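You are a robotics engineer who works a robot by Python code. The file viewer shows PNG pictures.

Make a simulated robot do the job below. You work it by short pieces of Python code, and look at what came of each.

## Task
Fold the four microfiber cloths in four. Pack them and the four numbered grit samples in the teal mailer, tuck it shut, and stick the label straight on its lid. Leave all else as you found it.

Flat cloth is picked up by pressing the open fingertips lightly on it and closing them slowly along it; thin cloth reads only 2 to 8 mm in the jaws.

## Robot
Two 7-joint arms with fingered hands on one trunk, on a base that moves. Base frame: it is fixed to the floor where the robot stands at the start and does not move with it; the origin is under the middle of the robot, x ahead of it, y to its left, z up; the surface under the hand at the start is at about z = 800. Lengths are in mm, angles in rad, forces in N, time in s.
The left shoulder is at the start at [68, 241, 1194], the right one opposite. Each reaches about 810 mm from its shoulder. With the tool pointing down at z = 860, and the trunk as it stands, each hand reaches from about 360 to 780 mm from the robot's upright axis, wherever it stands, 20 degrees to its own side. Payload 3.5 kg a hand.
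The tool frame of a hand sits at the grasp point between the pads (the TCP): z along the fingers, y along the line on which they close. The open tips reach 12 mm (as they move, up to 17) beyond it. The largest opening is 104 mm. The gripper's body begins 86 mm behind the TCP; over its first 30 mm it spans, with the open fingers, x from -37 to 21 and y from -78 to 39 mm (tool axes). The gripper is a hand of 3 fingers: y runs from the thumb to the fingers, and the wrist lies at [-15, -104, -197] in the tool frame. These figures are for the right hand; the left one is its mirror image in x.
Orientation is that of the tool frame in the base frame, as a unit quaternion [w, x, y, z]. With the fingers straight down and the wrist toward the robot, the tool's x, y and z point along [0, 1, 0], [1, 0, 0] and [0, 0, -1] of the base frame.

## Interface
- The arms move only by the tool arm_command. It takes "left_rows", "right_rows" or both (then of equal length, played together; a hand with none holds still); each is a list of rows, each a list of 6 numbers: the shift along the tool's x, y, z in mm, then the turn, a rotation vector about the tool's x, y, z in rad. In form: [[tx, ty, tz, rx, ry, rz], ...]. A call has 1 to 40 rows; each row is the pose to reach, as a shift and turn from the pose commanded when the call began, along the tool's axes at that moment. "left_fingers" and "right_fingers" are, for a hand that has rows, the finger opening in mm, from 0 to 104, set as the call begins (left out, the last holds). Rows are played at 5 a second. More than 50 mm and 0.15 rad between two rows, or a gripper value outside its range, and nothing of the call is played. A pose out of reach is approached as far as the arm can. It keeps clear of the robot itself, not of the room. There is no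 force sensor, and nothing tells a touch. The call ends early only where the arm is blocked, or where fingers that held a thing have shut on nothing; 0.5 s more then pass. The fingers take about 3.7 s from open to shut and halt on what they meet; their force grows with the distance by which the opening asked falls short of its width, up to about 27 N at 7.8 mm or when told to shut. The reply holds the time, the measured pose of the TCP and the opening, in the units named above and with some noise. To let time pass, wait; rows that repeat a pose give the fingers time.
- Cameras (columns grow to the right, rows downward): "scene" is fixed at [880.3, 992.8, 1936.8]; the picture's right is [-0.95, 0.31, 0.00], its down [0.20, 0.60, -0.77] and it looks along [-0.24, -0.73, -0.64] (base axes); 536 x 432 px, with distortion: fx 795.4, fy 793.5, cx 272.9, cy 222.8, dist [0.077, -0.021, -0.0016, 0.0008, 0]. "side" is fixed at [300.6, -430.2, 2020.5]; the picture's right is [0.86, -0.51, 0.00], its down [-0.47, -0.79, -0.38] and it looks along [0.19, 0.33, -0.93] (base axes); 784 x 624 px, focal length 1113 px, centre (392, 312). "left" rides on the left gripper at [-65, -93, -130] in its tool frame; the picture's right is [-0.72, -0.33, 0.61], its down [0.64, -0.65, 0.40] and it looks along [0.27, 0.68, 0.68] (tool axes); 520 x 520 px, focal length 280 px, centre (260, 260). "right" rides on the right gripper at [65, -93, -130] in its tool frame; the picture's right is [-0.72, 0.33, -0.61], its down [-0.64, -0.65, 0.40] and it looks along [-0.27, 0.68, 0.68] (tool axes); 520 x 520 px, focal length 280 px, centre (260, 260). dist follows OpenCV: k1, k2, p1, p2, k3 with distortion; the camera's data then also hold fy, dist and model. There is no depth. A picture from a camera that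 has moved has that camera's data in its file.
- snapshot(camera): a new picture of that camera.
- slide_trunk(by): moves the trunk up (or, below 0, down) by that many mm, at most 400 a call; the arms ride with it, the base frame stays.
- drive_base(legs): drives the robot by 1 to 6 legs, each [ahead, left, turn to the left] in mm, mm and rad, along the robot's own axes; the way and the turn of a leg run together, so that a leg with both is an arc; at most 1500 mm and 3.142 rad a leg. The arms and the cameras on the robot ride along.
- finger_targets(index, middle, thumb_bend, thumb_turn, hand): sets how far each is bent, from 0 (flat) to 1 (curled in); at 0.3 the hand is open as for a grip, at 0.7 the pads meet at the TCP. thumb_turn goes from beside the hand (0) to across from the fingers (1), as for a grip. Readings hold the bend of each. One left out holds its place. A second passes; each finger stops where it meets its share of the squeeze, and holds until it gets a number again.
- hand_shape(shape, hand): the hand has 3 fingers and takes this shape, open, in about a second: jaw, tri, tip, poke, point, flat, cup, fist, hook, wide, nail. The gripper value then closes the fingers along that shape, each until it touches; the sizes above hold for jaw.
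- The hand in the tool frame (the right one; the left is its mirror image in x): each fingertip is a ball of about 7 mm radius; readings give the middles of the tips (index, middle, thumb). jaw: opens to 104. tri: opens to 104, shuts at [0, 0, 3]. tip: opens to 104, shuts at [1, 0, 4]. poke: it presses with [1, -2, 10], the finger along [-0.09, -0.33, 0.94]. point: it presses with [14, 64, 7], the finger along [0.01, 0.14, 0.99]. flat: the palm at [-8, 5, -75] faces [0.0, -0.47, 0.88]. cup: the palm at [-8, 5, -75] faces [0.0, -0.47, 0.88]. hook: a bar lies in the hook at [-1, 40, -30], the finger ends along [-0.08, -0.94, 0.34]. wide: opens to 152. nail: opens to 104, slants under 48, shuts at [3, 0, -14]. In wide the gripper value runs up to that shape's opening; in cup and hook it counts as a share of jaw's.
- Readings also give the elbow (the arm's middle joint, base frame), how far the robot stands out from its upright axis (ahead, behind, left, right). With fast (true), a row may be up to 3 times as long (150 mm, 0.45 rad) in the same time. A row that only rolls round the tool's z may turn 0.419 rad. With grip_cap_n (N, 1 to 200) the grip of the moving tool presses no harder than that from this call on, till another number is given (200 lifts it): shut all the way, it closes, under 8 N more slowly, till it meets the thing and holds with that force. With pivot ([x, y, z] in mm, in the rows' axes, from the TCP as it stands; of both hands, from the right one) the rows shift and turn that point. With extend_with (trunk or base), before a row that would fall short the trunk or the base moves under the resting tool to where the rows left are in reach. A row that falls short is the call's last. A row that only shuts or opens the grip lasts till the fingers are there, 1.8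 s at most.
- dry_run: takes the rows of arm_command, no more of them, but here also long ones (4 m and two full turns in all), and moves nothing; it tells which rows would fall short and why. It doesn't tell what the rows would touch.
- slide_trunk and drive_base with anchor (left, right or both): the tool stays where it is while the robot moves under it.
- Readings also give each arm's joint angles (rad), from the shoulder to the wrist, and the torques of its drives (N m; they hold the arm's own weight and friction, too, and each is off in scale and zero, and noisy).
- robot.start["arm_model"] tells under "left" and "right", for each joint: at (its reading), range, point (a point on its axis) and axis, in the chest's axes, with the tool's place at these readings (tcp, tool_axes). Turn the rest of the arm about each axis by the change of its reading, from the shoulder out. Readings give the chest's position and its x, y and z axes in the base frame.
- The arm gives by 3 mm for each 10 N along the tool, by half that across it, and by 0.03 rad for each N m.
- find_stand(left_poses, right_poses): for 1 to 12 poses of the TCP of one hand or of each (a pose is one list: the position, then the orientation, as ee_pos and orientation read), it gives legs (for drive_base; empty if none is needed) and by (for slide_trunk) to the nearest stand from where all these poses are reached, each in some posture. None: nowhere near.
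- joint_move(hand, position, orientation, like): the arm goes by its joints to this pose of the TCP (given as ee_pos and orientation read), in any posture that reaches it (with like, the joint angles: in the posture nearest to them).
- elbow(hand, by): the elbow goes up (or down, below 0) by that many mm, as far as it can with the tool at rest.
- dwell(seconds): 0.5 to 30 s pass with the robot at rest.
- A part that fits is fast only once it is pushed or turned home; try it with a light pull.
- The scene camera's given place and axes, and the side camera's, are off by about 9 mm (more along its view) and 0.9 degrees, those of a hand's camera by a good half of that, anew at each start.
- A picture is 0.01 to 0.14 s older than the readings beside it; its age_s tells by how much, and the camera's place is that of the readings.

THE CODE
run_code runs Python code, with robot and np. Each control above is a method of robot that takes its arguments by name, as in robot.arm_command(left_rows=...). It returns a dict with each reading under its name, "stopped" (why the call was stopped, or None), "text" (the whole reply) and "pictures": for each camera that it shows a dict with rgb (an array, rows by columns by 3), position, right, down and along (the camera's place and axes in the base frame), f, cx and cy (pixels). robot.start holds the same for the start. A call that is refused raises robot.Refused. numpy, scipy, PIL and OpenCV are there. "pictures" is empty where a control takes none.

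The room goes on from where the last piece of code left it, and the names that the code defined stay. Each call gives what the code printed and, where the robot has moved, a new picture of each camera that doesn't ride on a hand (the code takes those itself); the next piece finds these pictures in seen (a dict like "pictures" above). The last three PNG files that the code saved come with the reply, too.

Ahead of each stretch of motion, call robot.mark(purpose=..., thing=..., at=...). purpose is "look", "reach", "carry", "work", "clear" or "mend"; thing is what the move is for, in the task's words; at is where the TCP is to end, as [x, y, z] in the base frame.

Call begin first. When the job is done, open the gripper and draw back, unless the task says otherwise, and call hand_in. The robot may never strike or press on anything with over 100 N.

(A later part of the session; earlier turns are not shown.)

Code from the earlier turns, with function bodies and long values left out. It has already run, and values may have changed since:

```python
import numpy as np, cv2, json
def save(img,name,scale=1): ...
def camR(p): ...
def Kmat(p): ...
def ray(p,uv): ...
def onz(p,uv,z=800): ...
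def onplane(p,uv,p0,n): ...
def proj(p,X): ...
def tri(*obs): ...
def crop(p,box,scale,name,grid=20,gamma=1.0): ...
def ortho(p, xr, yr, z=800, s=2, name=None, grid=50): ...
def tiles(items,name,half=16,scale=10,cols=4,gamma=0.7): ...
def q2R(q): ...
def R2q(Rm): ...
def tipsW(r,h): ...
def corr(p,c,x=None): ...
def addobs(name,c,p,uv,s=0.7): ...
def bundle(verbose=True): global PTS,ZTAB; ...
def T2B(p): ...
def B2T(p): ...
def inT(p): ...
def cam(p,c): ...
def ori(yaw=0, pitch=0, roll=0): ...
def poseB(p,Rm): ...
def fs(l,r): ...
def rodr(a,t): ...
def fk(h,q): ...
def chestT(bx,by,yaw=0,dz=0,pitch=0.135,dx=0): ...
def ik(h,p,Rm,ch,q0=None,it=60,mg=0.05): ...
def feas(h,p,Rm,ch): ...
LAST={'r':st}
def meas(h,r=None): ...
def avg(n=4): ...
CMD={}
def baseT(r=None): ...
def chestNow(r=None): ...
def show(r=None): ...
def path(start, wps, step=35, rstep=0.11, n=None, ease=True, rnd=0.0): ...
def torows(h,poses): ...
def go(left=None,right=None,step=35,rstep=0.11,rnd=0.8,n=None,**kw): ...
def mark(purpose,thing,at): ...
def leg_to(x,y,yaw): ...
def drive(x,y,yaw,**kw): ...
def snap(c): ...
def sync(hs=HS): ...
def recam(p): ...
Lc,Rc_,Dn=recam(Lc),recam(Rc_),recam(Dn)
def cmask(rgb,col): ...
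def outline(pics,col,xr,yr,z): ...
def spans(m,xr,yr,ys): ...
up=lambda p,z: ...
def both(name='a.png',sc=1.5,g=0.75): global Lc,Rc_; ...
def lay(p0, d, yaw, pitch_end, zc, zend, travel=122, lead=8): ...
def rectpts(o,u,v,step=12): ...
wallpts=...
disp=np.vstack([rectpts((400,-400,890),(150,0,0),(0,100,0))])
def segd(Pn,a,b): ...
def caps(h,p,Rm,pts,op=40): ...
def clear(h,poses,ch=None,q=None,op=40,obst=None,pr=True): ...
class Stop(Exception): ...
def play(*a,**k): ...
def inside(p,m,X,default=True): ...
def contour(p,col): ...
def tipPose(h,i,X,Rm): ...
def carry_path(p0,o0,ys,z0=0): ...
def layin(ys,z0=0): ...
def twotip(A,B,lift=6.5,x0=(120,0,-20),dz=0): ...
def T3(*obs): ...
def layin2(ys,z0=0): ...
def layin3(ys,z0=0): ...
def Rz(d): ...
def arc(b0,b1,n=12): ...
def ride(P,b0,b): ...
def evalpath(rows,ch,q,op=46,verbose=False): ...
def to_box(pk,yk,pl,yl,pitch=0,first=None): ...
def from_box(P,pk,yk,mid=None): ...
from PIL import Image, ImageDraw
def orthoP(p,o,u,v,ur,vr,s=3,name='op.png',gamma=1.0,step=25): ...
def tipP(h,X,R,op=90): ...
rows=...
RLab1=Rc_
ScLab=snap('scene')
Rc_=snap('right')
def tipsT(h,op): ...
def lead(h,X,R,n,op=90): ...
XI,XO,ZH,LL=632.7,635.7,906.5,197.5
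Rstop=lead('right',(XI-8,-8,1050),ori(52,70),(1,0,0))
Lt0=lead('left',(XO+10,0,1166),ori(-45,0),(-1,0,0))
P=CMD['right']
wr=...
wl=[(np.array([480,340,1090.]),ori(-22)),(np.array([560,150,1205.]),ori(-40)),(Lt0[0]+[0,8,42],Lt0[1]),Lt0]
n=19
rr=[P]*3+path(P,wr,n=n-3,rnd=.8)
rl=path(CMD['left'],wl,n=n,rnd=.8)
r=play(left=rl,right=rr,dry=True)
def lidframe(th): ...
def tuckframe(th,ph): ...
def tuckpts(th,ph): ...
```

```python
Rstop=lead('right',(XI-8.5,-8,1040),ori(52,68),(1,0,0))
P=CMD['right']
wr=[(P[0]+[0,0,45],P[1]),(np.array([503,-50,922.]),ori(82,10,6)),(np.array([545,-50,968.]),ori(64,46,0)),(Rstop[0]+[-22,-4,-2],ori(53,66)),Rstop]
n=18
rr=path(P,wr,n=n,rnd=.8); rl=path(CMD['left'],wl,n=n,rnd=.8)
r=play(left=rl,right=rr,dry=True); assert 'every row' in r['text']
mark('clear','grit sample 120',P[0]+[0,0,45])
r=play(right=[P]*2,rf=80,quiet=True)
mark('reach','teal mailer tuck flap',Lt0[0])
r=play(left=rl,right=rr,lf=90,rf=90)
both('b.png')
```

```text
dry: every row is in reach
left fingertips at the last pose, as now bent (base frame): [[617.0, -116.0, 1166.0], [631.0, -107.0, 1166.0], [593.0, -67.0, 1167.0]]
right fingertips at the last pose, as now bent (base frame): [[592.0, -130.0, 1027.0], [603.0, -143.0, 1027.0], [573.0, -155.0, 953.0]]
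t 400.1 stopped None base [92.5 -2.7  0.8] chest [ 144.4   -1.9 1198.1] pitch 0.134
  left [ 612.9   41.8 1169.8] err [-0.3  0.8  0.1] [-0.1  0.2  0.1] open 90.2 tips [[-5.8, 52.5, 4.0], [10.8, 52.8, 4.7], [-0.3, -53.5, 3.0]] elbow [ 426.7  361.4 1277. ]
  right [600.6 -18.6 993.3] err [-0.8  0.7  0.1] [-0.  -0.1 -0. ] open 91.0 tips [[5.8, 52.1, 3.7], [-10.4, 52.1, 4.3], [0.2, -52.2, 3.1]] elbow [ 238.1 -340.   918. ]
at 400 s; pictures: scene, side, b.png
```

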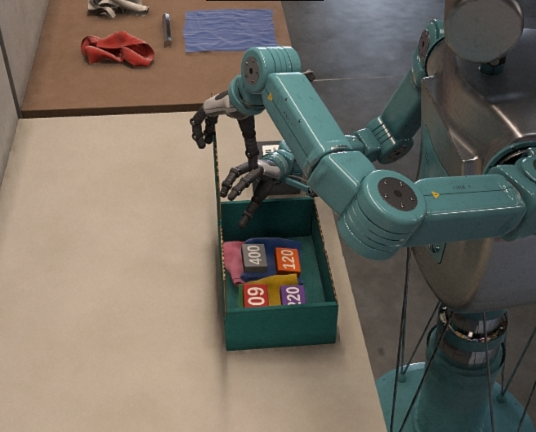

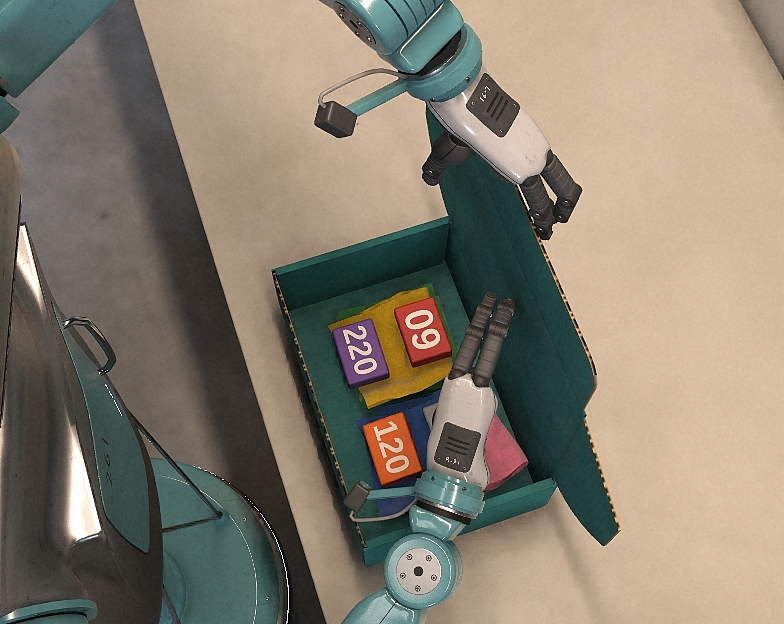

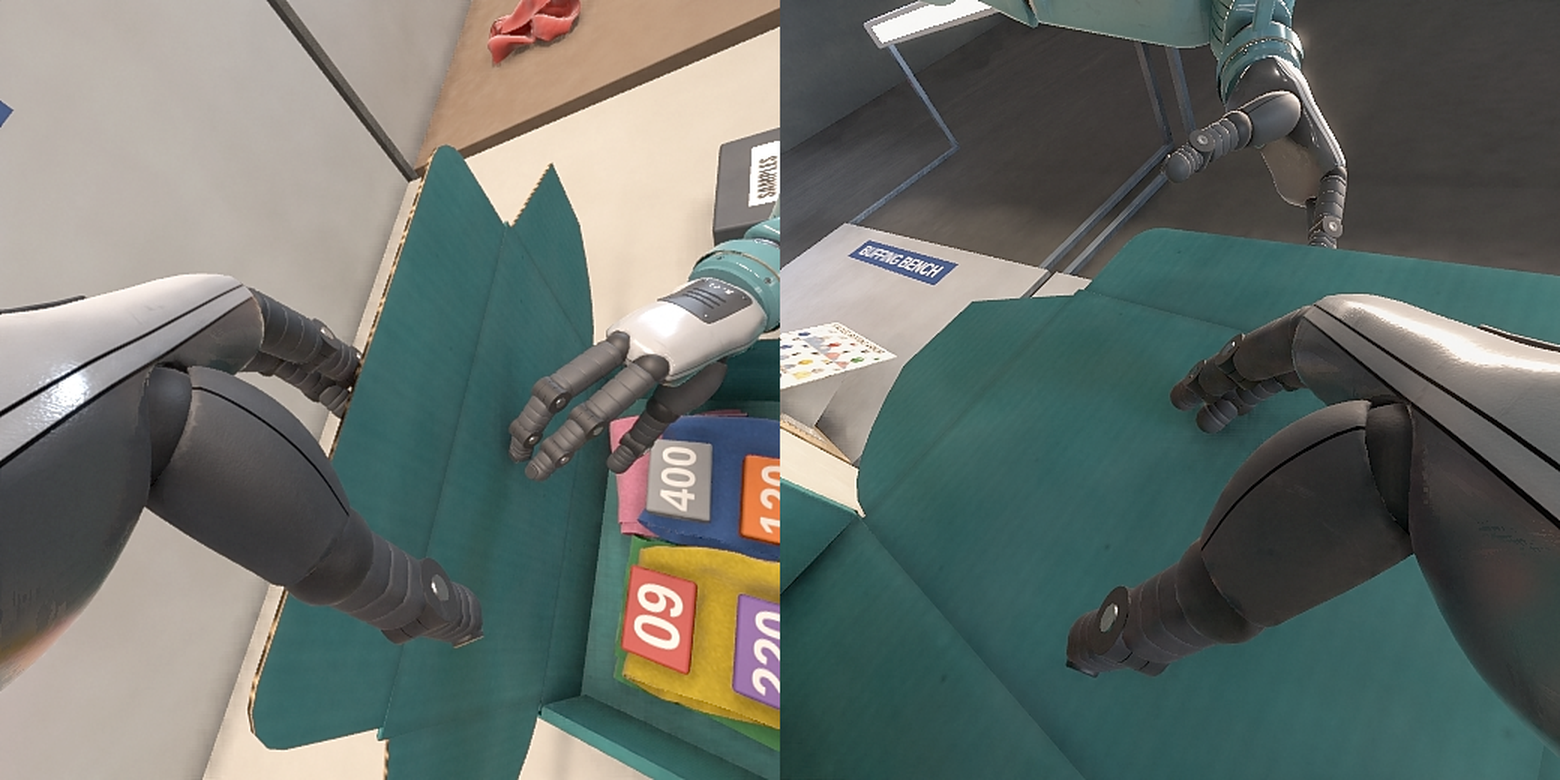

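```python
def Ltuck(ph,th=0,d=60,R=None,y=0):
    C,t,m=tuckframe(th,ph); R=ori(-45,0) if R is None else R
    return lead('left',C+d*t-8.6*m+[0,y,0],R,m)
mark('work','teal mailer tuck flap',Ltuck(105)[0])
rl=[Ltuck(p) for p in (2,8,16,24,33,42,50)]
r=play(left=rl)
both('b.png')
```

```text
t 401.9 stopped None base [92.5 -2.7  0.8] chest [ 144.3   -1.8 1197.5] pitch 0.134
  left [ 562.2   41.7 1156.1] err [0.9 0.6 3.2] [-0.5 -0.4  0.4] open 89.8 tips [[-5.9, 53.6, 4.1], [10.8, 52.8, 4.7], [-0.3, -53.5, 3.0]] elbow [ 414.5  384.3 1277. ]
  right [597.5 -18.2 993. ] err [-3.9  1.1 -0.2] [-0.2 -0.3  0.3] open 89.8 tips [[5.8, 52.1, 3.7], [-10.7, 48.6, 4.7], [0.2, -52.2, 3.1]] elbow [ 235.9 -339.5  916. ]
at 403 s; pictures: scene, side, b.png
```

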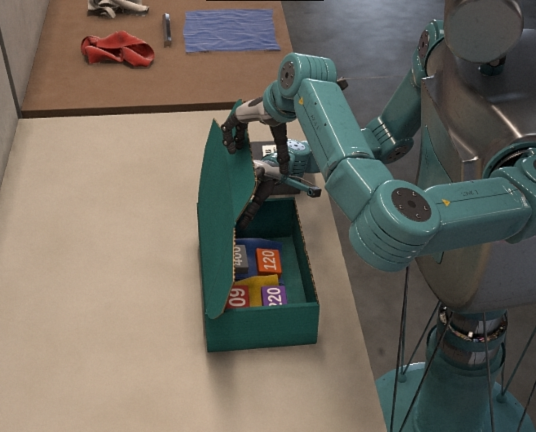

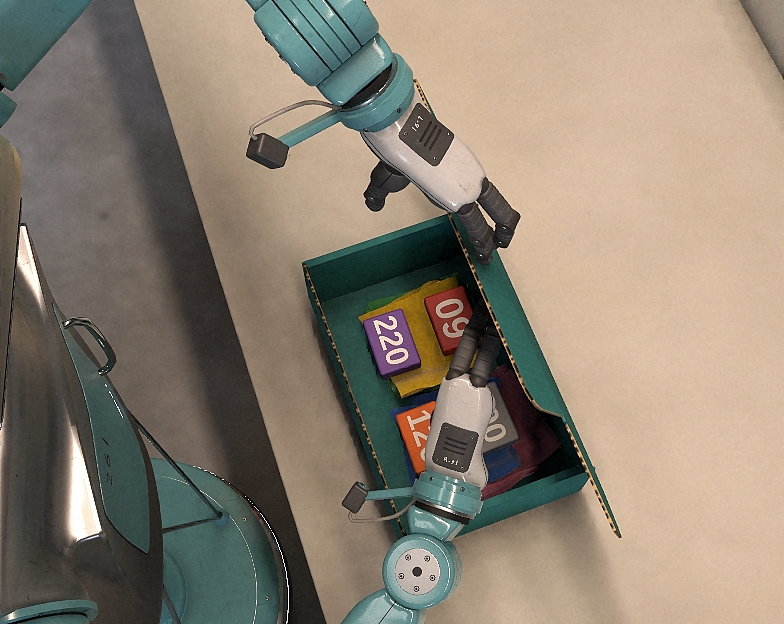

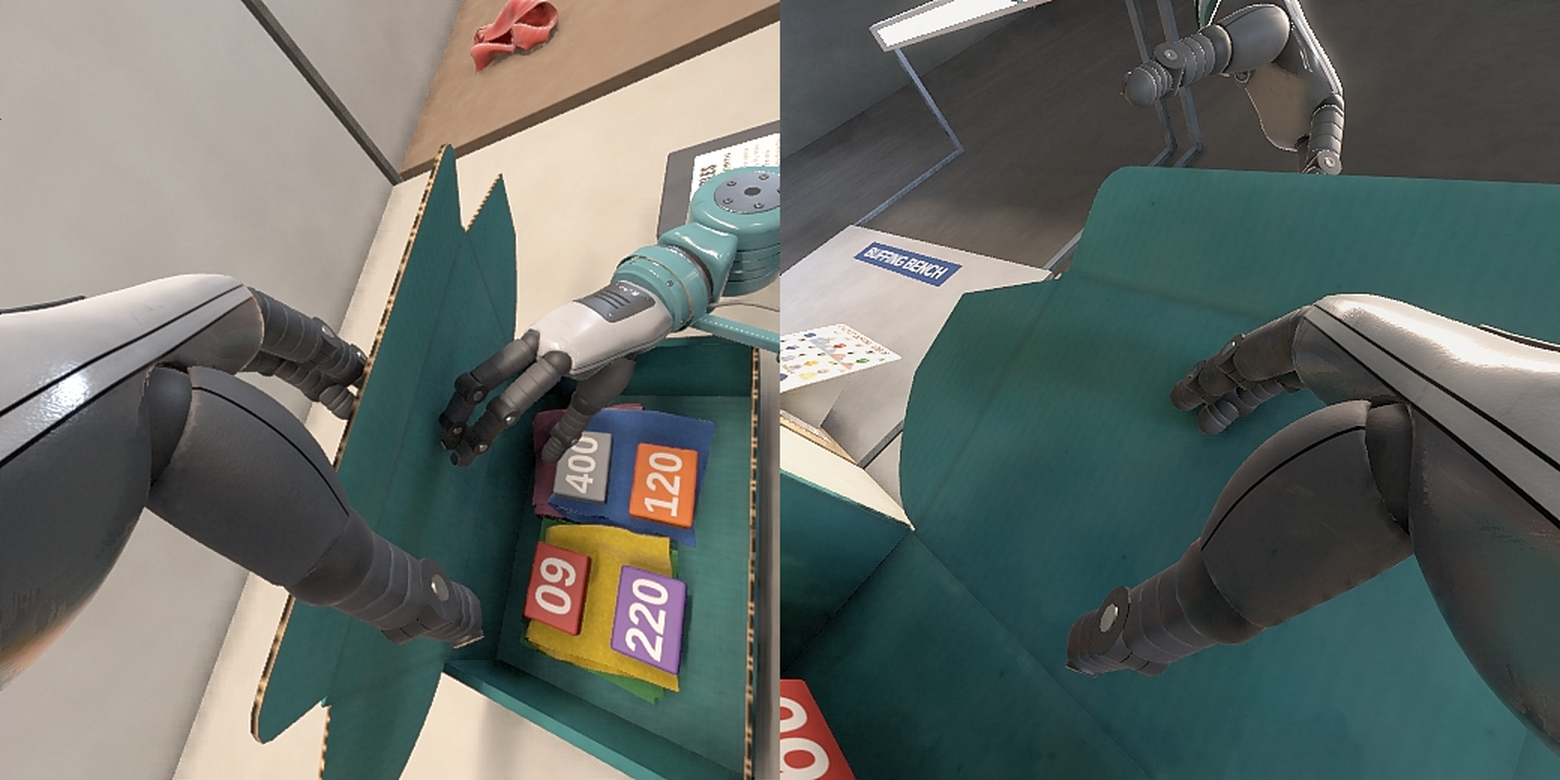

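```python
Sc=snap('scene'); Sd=snap('side')
crop(Sc,(180,85,340,365),4,'c1.png',gamma=.7)
crop(Sd,(280,180,660,570),2.8,'c2.png',gamma=.7)
print(LAST['r']['left_joint torques'],LAST['r']['right_joint torques'])
```

```text
[10.1, -2.43, 3.91, 1.57, 0.9, -0.04, 0.11] [8.99, 0.64, 3.18, 3.35, 0.36, 1.09, 0.11]
at 403 s; pictures: c1.png, c2.png
```

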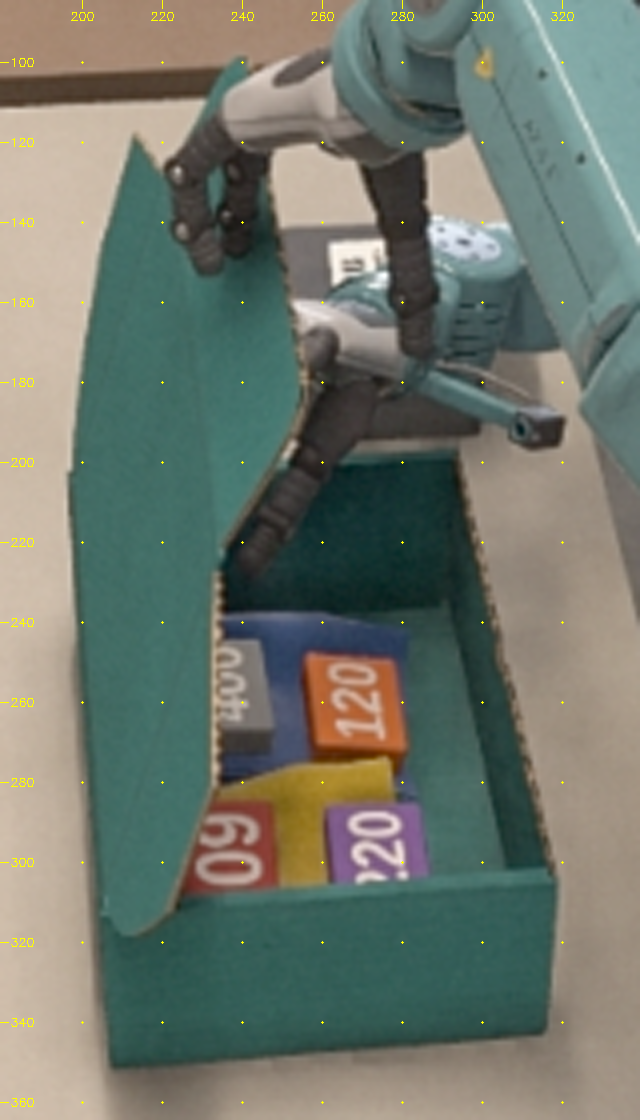

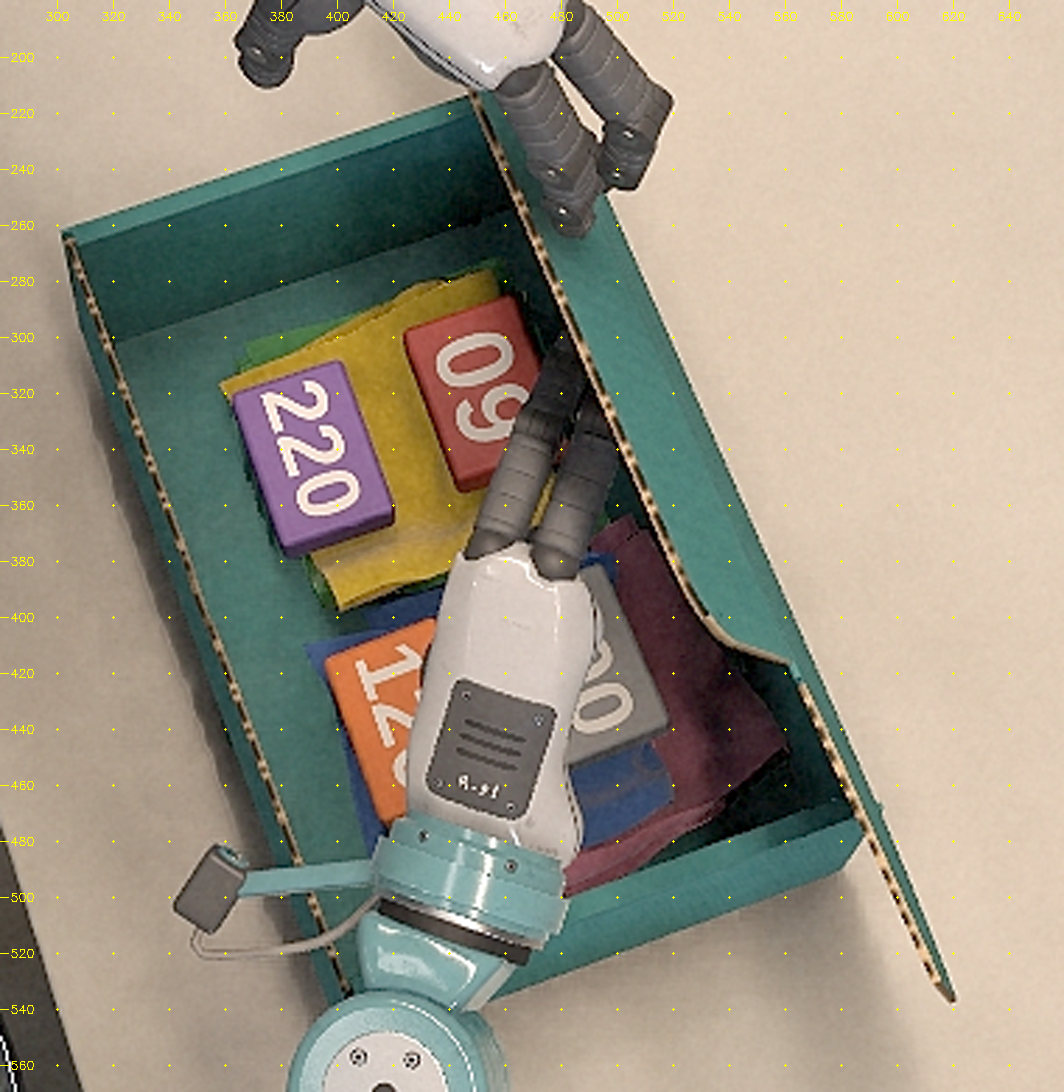

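```python
from scipy.optimize import least_squares
G=dict(x0=429.5,x1=635.7,yc=2.3,W=159.7,Wi=149.5,z0=801,zr=905.5,hx=634.2,hz=906.5,L=197.5,Wl=146.8,Wt=141.5,T=75,D=93)
def boxT(st):
    c=np.array([532.,2.3,0]); R=Rz(st['yaw'])
    return lambda X: (np.asarray(X,float)-c)@R.T+c+[st['dx'],st['dy'],0], R
def frames(st):
    a=np.radians(st['th']); s=np.array([-np.sin(a),0,np.cos(a)]); n=np.array([-np.cos(a),0,-np.sin(a)]); H=np.array([G['hx'],G['yc'],G['hz']]); Y=np.array([0,1.,0])
    f,R=boxT(st); b=np.radians(st['ph'])
    F={'lid':(f(H),R@s,R@Y,R@n),'tuck':(f(H+G['L']*s),R@(s*np.cos(b)+n*np.sin(b)),R@Y,R@(n*np.cos(b)-s*np.sin(b)))}
    for k,sg in (('R',-1),('L',1)):
        b=np.radians(st[k]); F[k]=(f(H+sg*G['Wl']*Y),R@s,R@(sg*Y*np.cos(b)+n*np.sin(b)),R@(n*np.cos(b)-sg*Y*np.sin(b)))
    return F   # origin, axis a, axis b, inward normal
DUST=[(4,0),(7,15),(15,32),(35,55),(62,77),(86,93),(158,93),(191,0)]
def model(st):
    F=frames(st); f,R=boxT(st); yc,W,Wi=G['yc'],G['W'],G['Wi']; M={}
    pt=lambda k,a,b: F[k][0]+a*F[k][1]+b*F[k][2]
    M['rim']=f([[G['x0'],yc-W,G['zr']],[G['x0'],yc+W,G['zr']],[G['x1'],yc+W,G['zr']],[G['x1'],yc-W,G['zr']],[G['x0'],yc-W,G['zr']]])
    M['bot']=f([[G['x0'],yc-W,G['z0']],[G['x0'],yc+W,G['z0']],[G['x1'],yc+W,G['z0']],[G['x1'],yc-W,G['z0']],[G['x0'],yc-W,G['z0']]])
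    M['lid']=np.array([pt('lid',0,-G['Wl']),pt('lid',G['L'],-G['Wl']),pt('lid',G['L'],G['Wl']),pt('lid',0,G['Wl'])])
    T_,Wt=G['T'],G['Wt']
    M['tuck']=np.array([pt('tuck',a,b) for a,b in [(0,-Wt),(T_-18,-Wt),(T_-5,-Wt+5),(T_,-Wt+18),(T_,Wt-18),(T_-5,Wt-5),(T_-18,Wt),(0,Wt)]])
    for k in 'RL': M[k]=np.array([pt(k,a,b) for a,b in DUST])
    return M
def overlay(p,st,box,sc,name,gamma=.75):
    im=(255*(p['rgb']/255.)**gamma).astype(np.uint8)
    I=Image.fromarray(im).crop(box).resize((int((box[2]-box[0])*sc),int((box[3]-box[1])*sc)),Image.BICUBIC); d=ImageDraw.Draw(I)
    for k,Pn in model(st).items():
        Q=np.vstack([np.linspace(Pn[i],Pn[i+1],12) for i in range(len(Pn)-1)])
        ok=(Q-np.array(p['position']))@np.array(p['along'])>15
        uv=np.array(proj(p,Q))
        for i in range(len(Q)-1):
            if ok[i] and ok[i+1]: d.line([((uv[j,0]+.5-box[0])*sc,(uv[j,1]+.5-box[1])*sc) for j in (i,i+1)],fill=(255,40,40) if k in('rim','bot') else (255,255,0),width=1)
    for u in range((box[0]//20+1)*20,box[2],20): d.text(((u-box[0])*sc-8,0),str(u),fill=(255,255,255))
    for v in range((box[1]//20+1)*20,box[3],20): d.text((0,(v-box[1])*sc-5),str(v),fill=(255,255,255))
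    I.save(name); return I
KP={'rFR':('rim',0),'rFL':('rim',1),'rBL':('rim',2),'rBR':('rim',3),'bFR':('bot',0),'bFL':('bot',1),'bBL':('bot',2),'bBR':('bot',3),
    'lR':('lid',1),'lL':('lid',2),'R1':('R',5),'R2':('R',6),'L1':('L',5),'L2':('L',6),'tR':('tuck',2),'tL':('tuck',5)}
def fit(st,obs_,free):
    def res(x):
        s=dict(st,**dict(zip(free,x))); M=model(s)
        return np.concatenate([np.array(proj(p,M[KP[k][0]][KP[k][1]][None]))[0]-np.array(uv) for p,k,uv in obs_])
    o=least_squares(res,[st[k] for k in free],loss='soft_l1'); s=dict(st,**dict(zip(free,np.round(o.x,1).tolist())))
    print(s,np.round(o.fun,1).reshape(-1,2).tolist()); return s
ST0=dict(dx=0,dy=0,yaw=0,th=0,ph=0,R=0,L=0)
ST=fit(dict(ST0,dx=35,th=15,ph=10),[(Sc,'bFL',(316,342)),(Sc,'bBL',(207,351)),(Sc,'rFL',(318.5,303)),(Sd,'rFL',(302,263)),(Sd,'bBR',(580,490)),(Sd,'R2',(619,537)),(Sc,'R2',(213.5,118)),(Sc,'lL',(235,222)),(Sd,'lR',(564,418)),(Sd,'tR',(539,408)),(Sc,'tL',(254,190))],['dx','dy','yaw','th','ph'])
overlay(Sc,ST,(180,85,340,365),4,'c1.png'); overlay(Sd,ST,(280,60,660,570),2.2,'c2.png'); overlay(Lc,ST,(100,60,520,520),2.4,'c3.png');
```

```text
{'dx': 40.0, 'dy': 15.4, 'yaw': 1.6, 'th': 16.6, 'ph': 9.0, 'R': 0, 'L': 0} [[1.0, -25.0], [-0.4, -144.4], [0.9, 16.4], [-2.9, 36.1], [-4.4, 85.6], [-7.7, 74.3], [-1.3, 94.2], [-1.7, 11.3], [-1.7, 144.3], [-4.8, 126.2], [-3.4, 60.6]]
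at 403 s; pictures: c1.png, c2.png, c3.png
```

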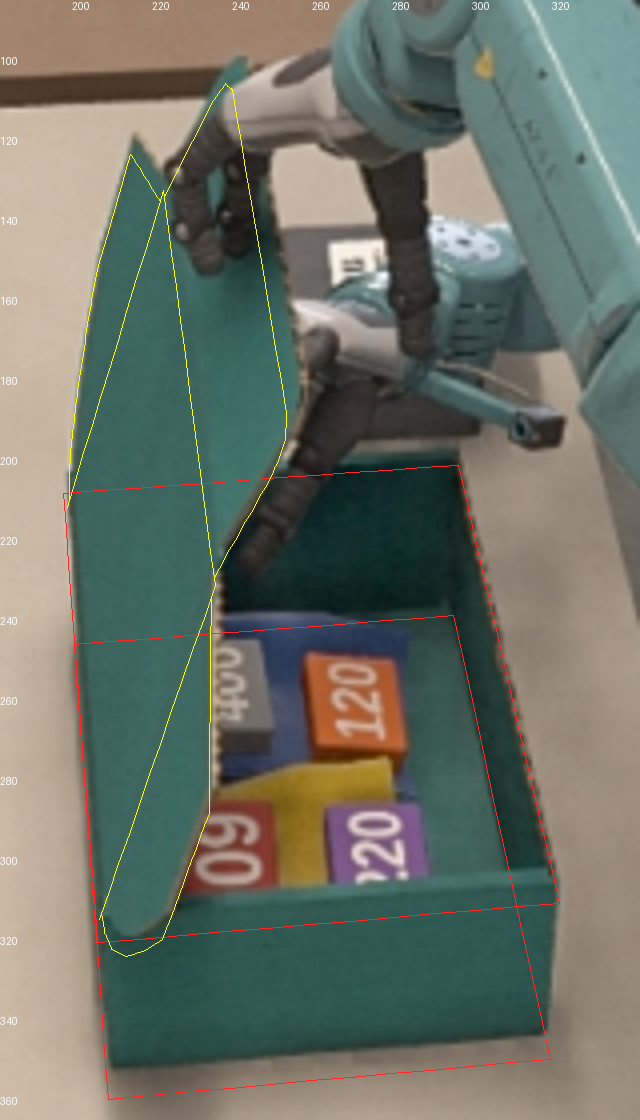

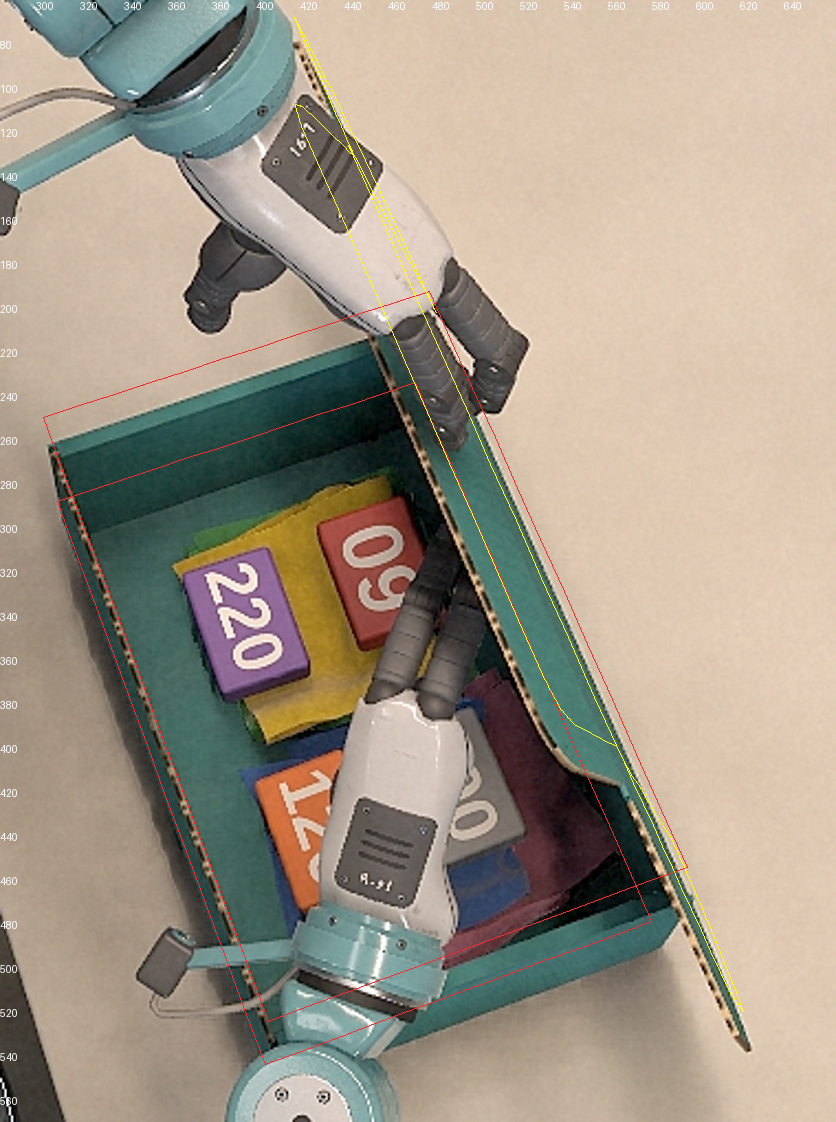

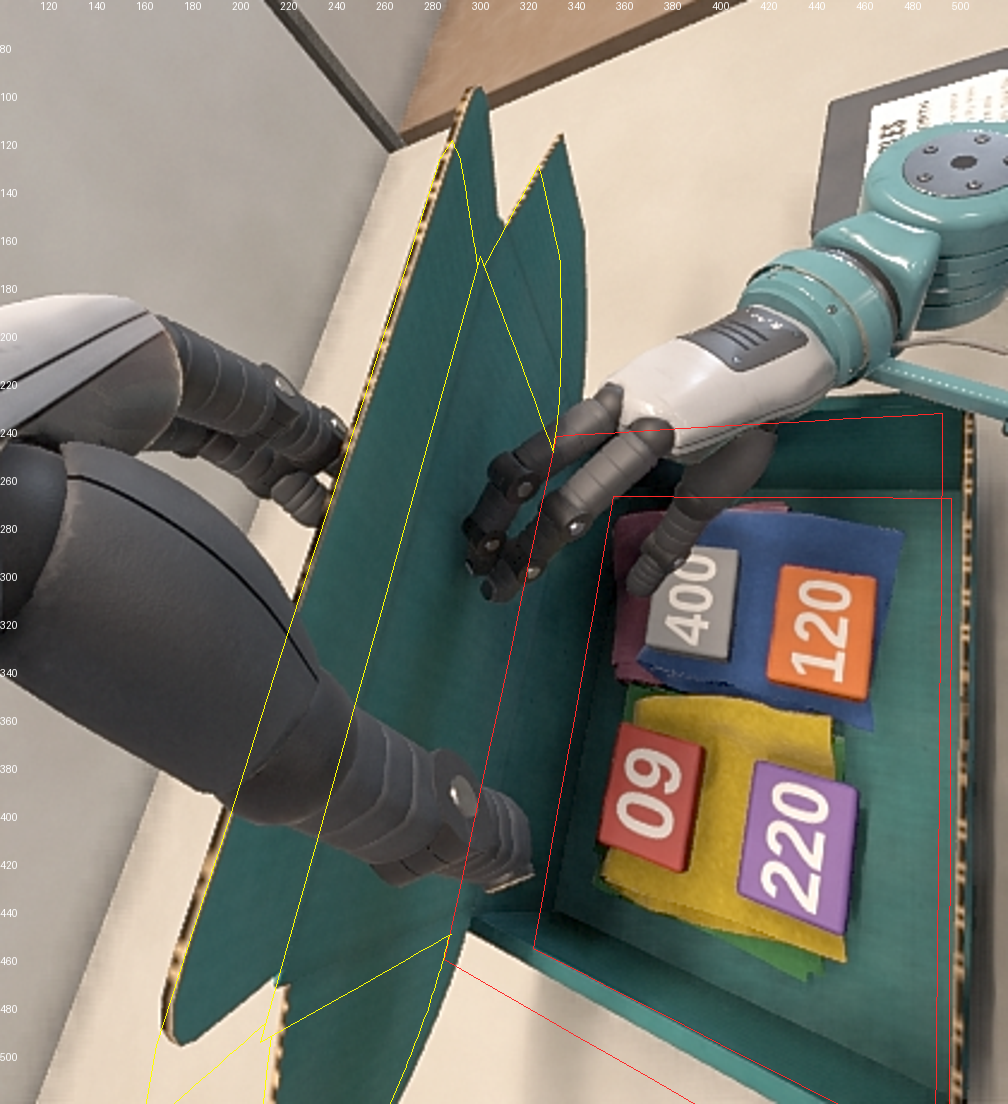

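```python
def fit(st,obs_,free):
    def res(x):
        s=dict(st,**dict(zip(free,x))); M=model(s)
        return np.concatenate([np.array(proj(p,M[KP[k][0]][KP[k][1]][None])).reshape(-1)[:2]-np.array(uv) for p,k,uv in obs_])
    o=least_squares(res,[st[k] for k in free],loss='soft_l1'); s=dict(st,**dict(zip(free,np.round(o.x,1).tolist())))
    print(s,np.round(o.fun,1).reshape(-1,2).tolist()); return s
ST=fit(dict(ST0,dx=35,th=15,ph=10),[(Sc,'bFL',(316,342)),(Sc,'bBL',(207,351)),(Sc,'rFL',(318.5,303)),(Sd,'rFL',(302,263)),(Sd,'bBR',(580,490)),(Sd,'R2',(619,537)),(Sc,'R2',(213.5,118)),(Sc,'lL',(235,222)),(Sd,'lR',(564,418)),(Sd,'tR',(539,408)),(Sc,'tL',(254,190))],['dx','dy','yaw','th','ph'])
overlay(Sc,ST,(180,85,340,365),4,'c1.png'); overlay(Sd,ST,(280,60,660,570),2.2,'c2.png'); overlay(Lc,ST,(100,60,520,520),2.4,'c3.png');
F=frames(ST)
for h in ('left','right'):
    p,R=meas(h); T_=np.array(LAST['r'][h+'_fingertips'])@R.T+p
    for k in ('lid','tuck'): print(h,k,np.round((T_-F[k][0])@np.array(F[k][1:]).T,1).tolist())
```

```text
{'dx': 38.8, 'dy': -2.9, 'yaw': 1.7, 'th': 17.3, 'ph': 9.7, 'R': 0, 'L': 0} [[0.5, -0.1], [0.2, 0.8], [0.4, -0.1], [0.7, 1.4], [1.1, 4.0], [-2.1, -4.7], [-0.4, 0.4], [0.0, 2.0], [2.8, 7.4], [-2.2, -3.3], [-0.8, -1.2]]
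left lid [[257.8, -0.4, 0.1], [253.8, 11.8, -10.7], [278.5, 80.9, 67.0]]
left tuck [[59.5, -0.4, -10.1], [53.7, 11.8, -20.1], [91.1, 80.9, 52.4]]
right lid [[147.0, 3.2, 23.5], [140.0, -7.6, 12.6], [61.0, -31.3, 71.6]]
right tuck [[-45.8, 3.2, 31.6], [-54.6, -7.6, 22.1], [-122.5, -31.3, 93.6]]
at 403 s; pictures: c1.png, c2.png, c3.png
```

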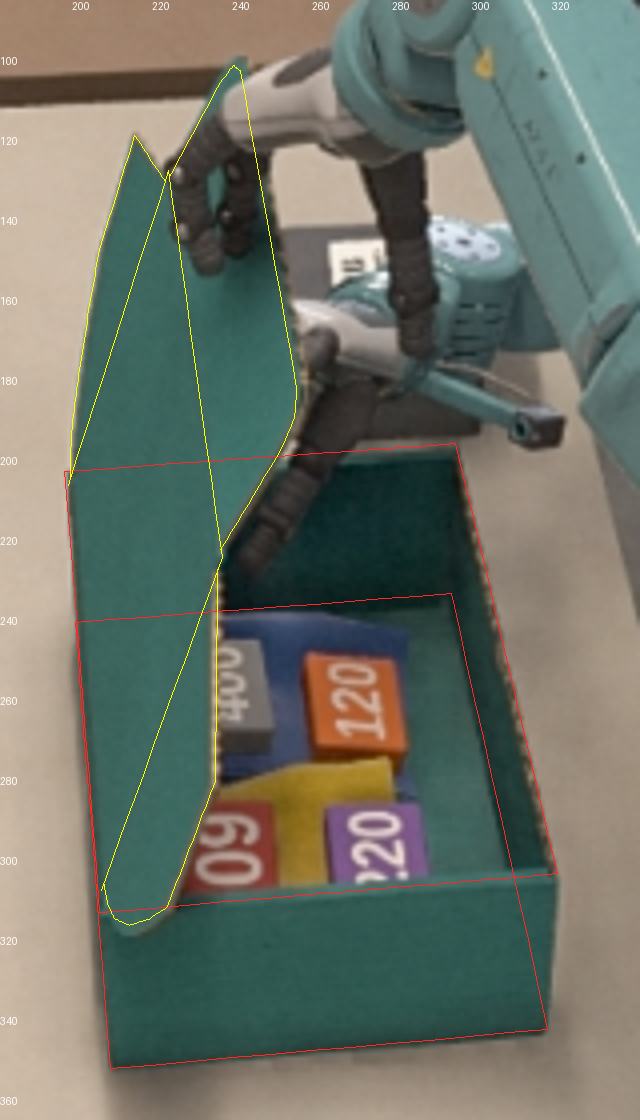

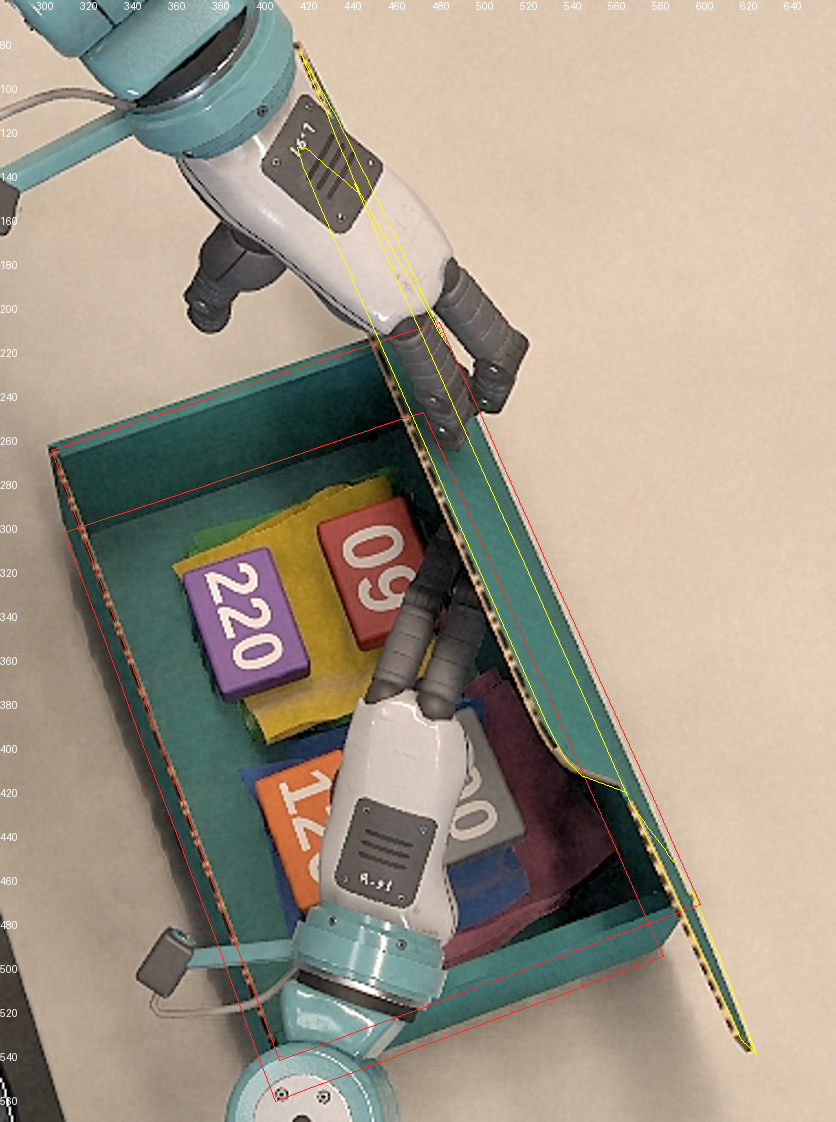

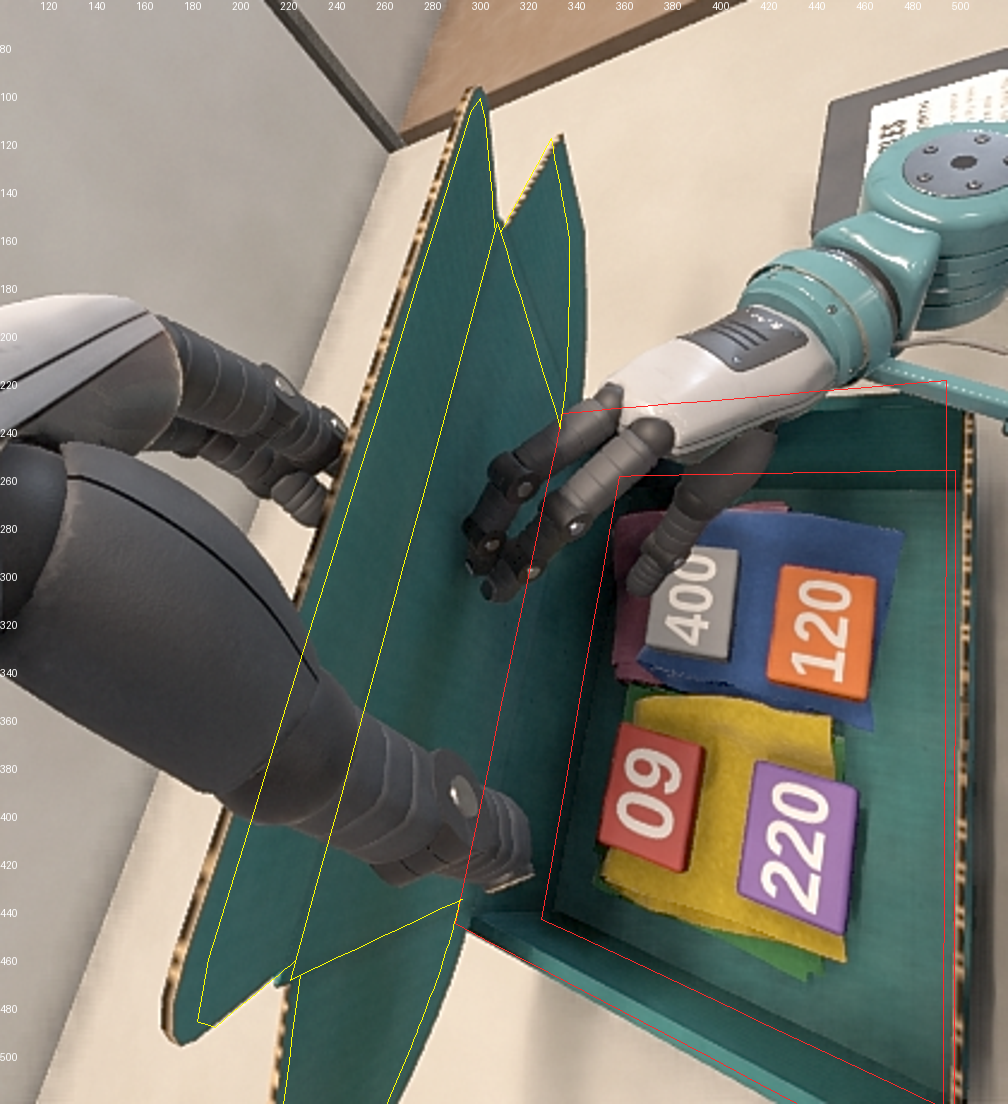

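```python
G['T']=79
def setobst(st):
    F=frames(st); f,R=boxT(st); O={}
    O['walls']=f(wallpts); O['disp']=disp
    pl_=lambda k,A: np.array([F[k][0]+a*F[k][1]+b*F[k][2] for a,b in A])
    O['lid']=pl_('lid',[(a,b) for a in np.linspace(0,G['L'],18) for b in np.linspace(-G['Wl'],G['Wl'],28)])
    O['tuck']=pl_('tuck',[(a,b) for a in np.linspace(0,G['T'],9) for b in np.linspace(-G['Wt'],G['Wt'],30)])
    ds=np.array(DUST)
    A=[(a,b) for a in np.linspace(4,191,20) for b in np.linspace(0,np.interp(a,ds[:,0],ds[:,1]),9)]
    O['R']=pl_('R',A); O['L']=pl_('L',A)
    return O
def onF(st,k,a,b,n):
    F=frames(st)[k]; return F[0]+a*F[1]+b*F[2]+n*F[3]
def clr(h,poses,st,op=90,q=None):
    c=clear(h,poses,op=op,obst=setobst(st),q=q,pr=False); return {k:v[:2] for k,v in c[0].items()},round(float(c[1]),1),np.round(c[3][3])
for pt in (68,74,80):
    S=lead('right',onF(ST,'lid',183,-6,20),ori(50,pt),-frames(ST)['lid'][3])
    print(pt,np.round(S[0]),clr('right',[S],ST),[clr('right',[S],dict(ST,th=19.5,ph=p))[0]['tuck'] for p in (30,45,60)])
```

```text
68 [ 576.  -16. 1028.] ({'walls': (58, 'wrist'), 'disp': (60, 'fore'), 'lid': (12, 'fing'), 'tuck': (14, 'fing2'), 'R': (80, 'palm'), 'L': (135, 'fing')}, 0.1, array([ 268., -408.,  963.])) [(-4, 'fing2'), (-11, 'fing2'), (-13, 'fing2')]
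74 [ 580.  -12. 1026.] ({'walls': (31, 'wrist'), 'disp': (51, 'fore'), 'lid': (12, 'fing'), 'tuck': (14, 'fing'), 'R': (82, 'palm'), 'L': (135, 'fing')}, 0.1, array([ 216., -323.,  907.])) [(-1, 'fing2'), (-8, 'fing2'), (-14, 'fing2')]
80 [ 583.   -8. 1025.] ({'walls': (5, 'wrist'), 'disp': (60, 'fore'), 'lid': (12, 'fing'), 'tuck': (15, 'fing'), 'R': (85, 'palm'), 'L': (135, 'fing')}, 0.0, array([ 200., -271.,  895.])) [(2, 'fing2'), (-6, 'fing2'), (-12, 'fing2')]
at 403 s; pictures: none, as the robot has not moved
```

```python
PLn,PRn=CMD['left'],CMD['right']
mark('mend','teal mailer',PLn[0]+[-45,0,1])
rl=[(PLn[0]+[-d,0,1.0],PLn[1]) for d in (0,4,12,22,33,41,45)]
rr=path(PRn,[(PRn[0]+[-45,-12,3],ori(54,62)),(PRn[0]+[-85,-50,12],ori(60,52))],n=7,rnd=.8,ease=False)
print(clr('right',rr[1:],dict(ST,dx=20)))
r=play(left=rl,right=rr)
Sc=snap('scene'); Sd=snap('side'); both('b.png')
```

```text
({'walls': (46, 'cam'), 'disp': (45, 'fore'), 'lid': (9, 'fing'), 'tuck': (16, 'fing2'), 'R': (63, 'palm'), 'L': (143, 'fing')}, 0.2, array([ 266., -499., 1069.]))
t 404.9 stopped None base [92.5 -2.7  0.8] chest [ 144.4   -1.8 1198.3] pitch 0.134
  left [ 516.4   41.8 1154.3] err [0.1 0.8 0.4] [-0.2  0.   0.1] open 88.8 tips [[-5.9, 52.5, 4.0], [10.8, 52.8, 4.7], [-0.3, -53.5, 3.0]] elbow [ 407.3  394.  1283. ]
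  right [ 515.4  -69.1 1005.5] err [-1.   0.2  0.3] [0.  0.1 0.1] open 91.2 tips [[5.8, 52.1, 3.7], [-10.3, 52.2, 3.7], [0.2, -52.2, 3.1]] elbow [ 264.6 -499.  1069. ]
at 405 s; pictures: scene, side, b.png
```

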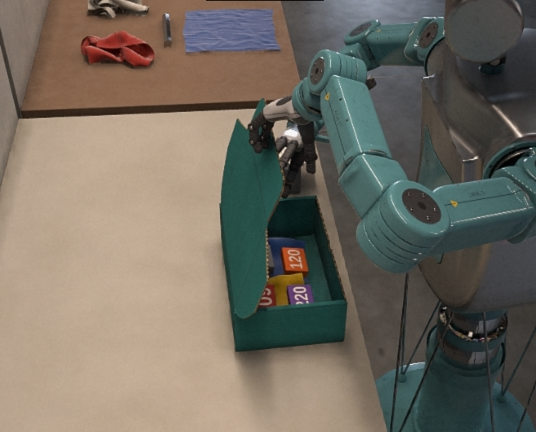

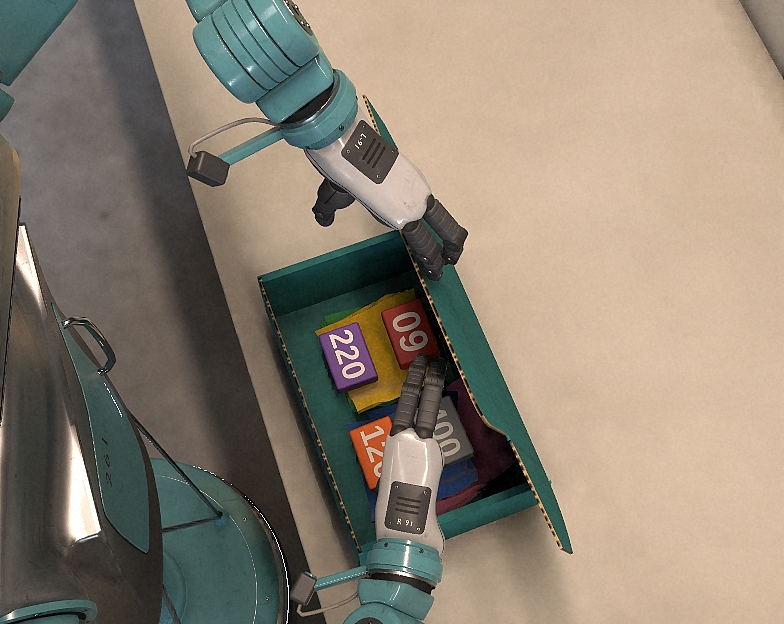

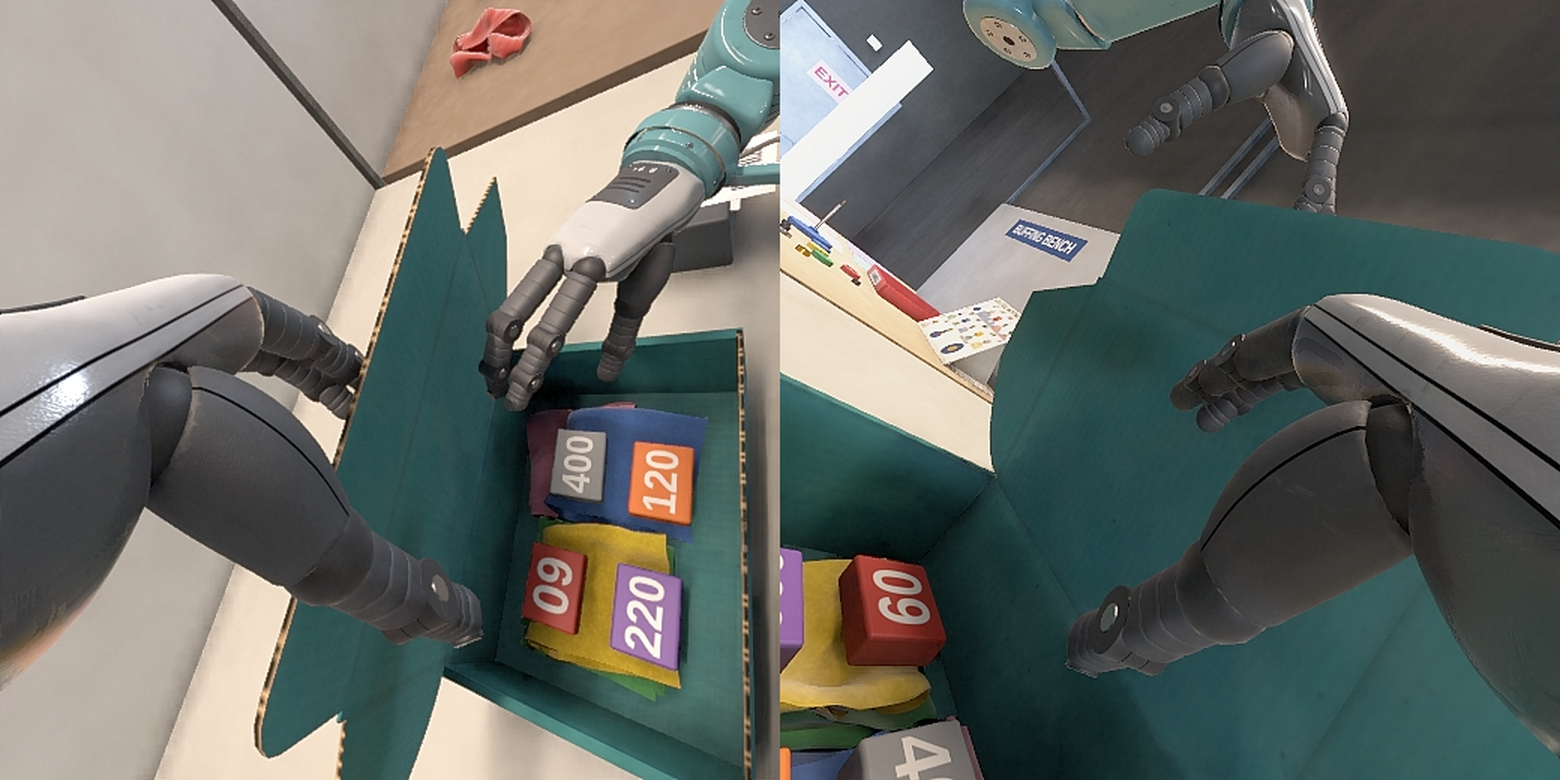

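```python
Sc0=ScLab
def edgefit(st,views,free,keys=('rim','lid','tuck','R','L','bot')):
    pass
ST=dict(ST,dx=-14,dy=0,th=18,ph=3)
overlay(Sc,ST,(200,85,360,365),4,'c1.png'); overlay(Sd,ST,(240,80,600,570),2.3,'c2.png'); overlay(Lc,ST,(100,60,520,520),2.4,'c3.png');
```

```text
at 405 s; pictures: c1.png, c2.png, c3.png
```

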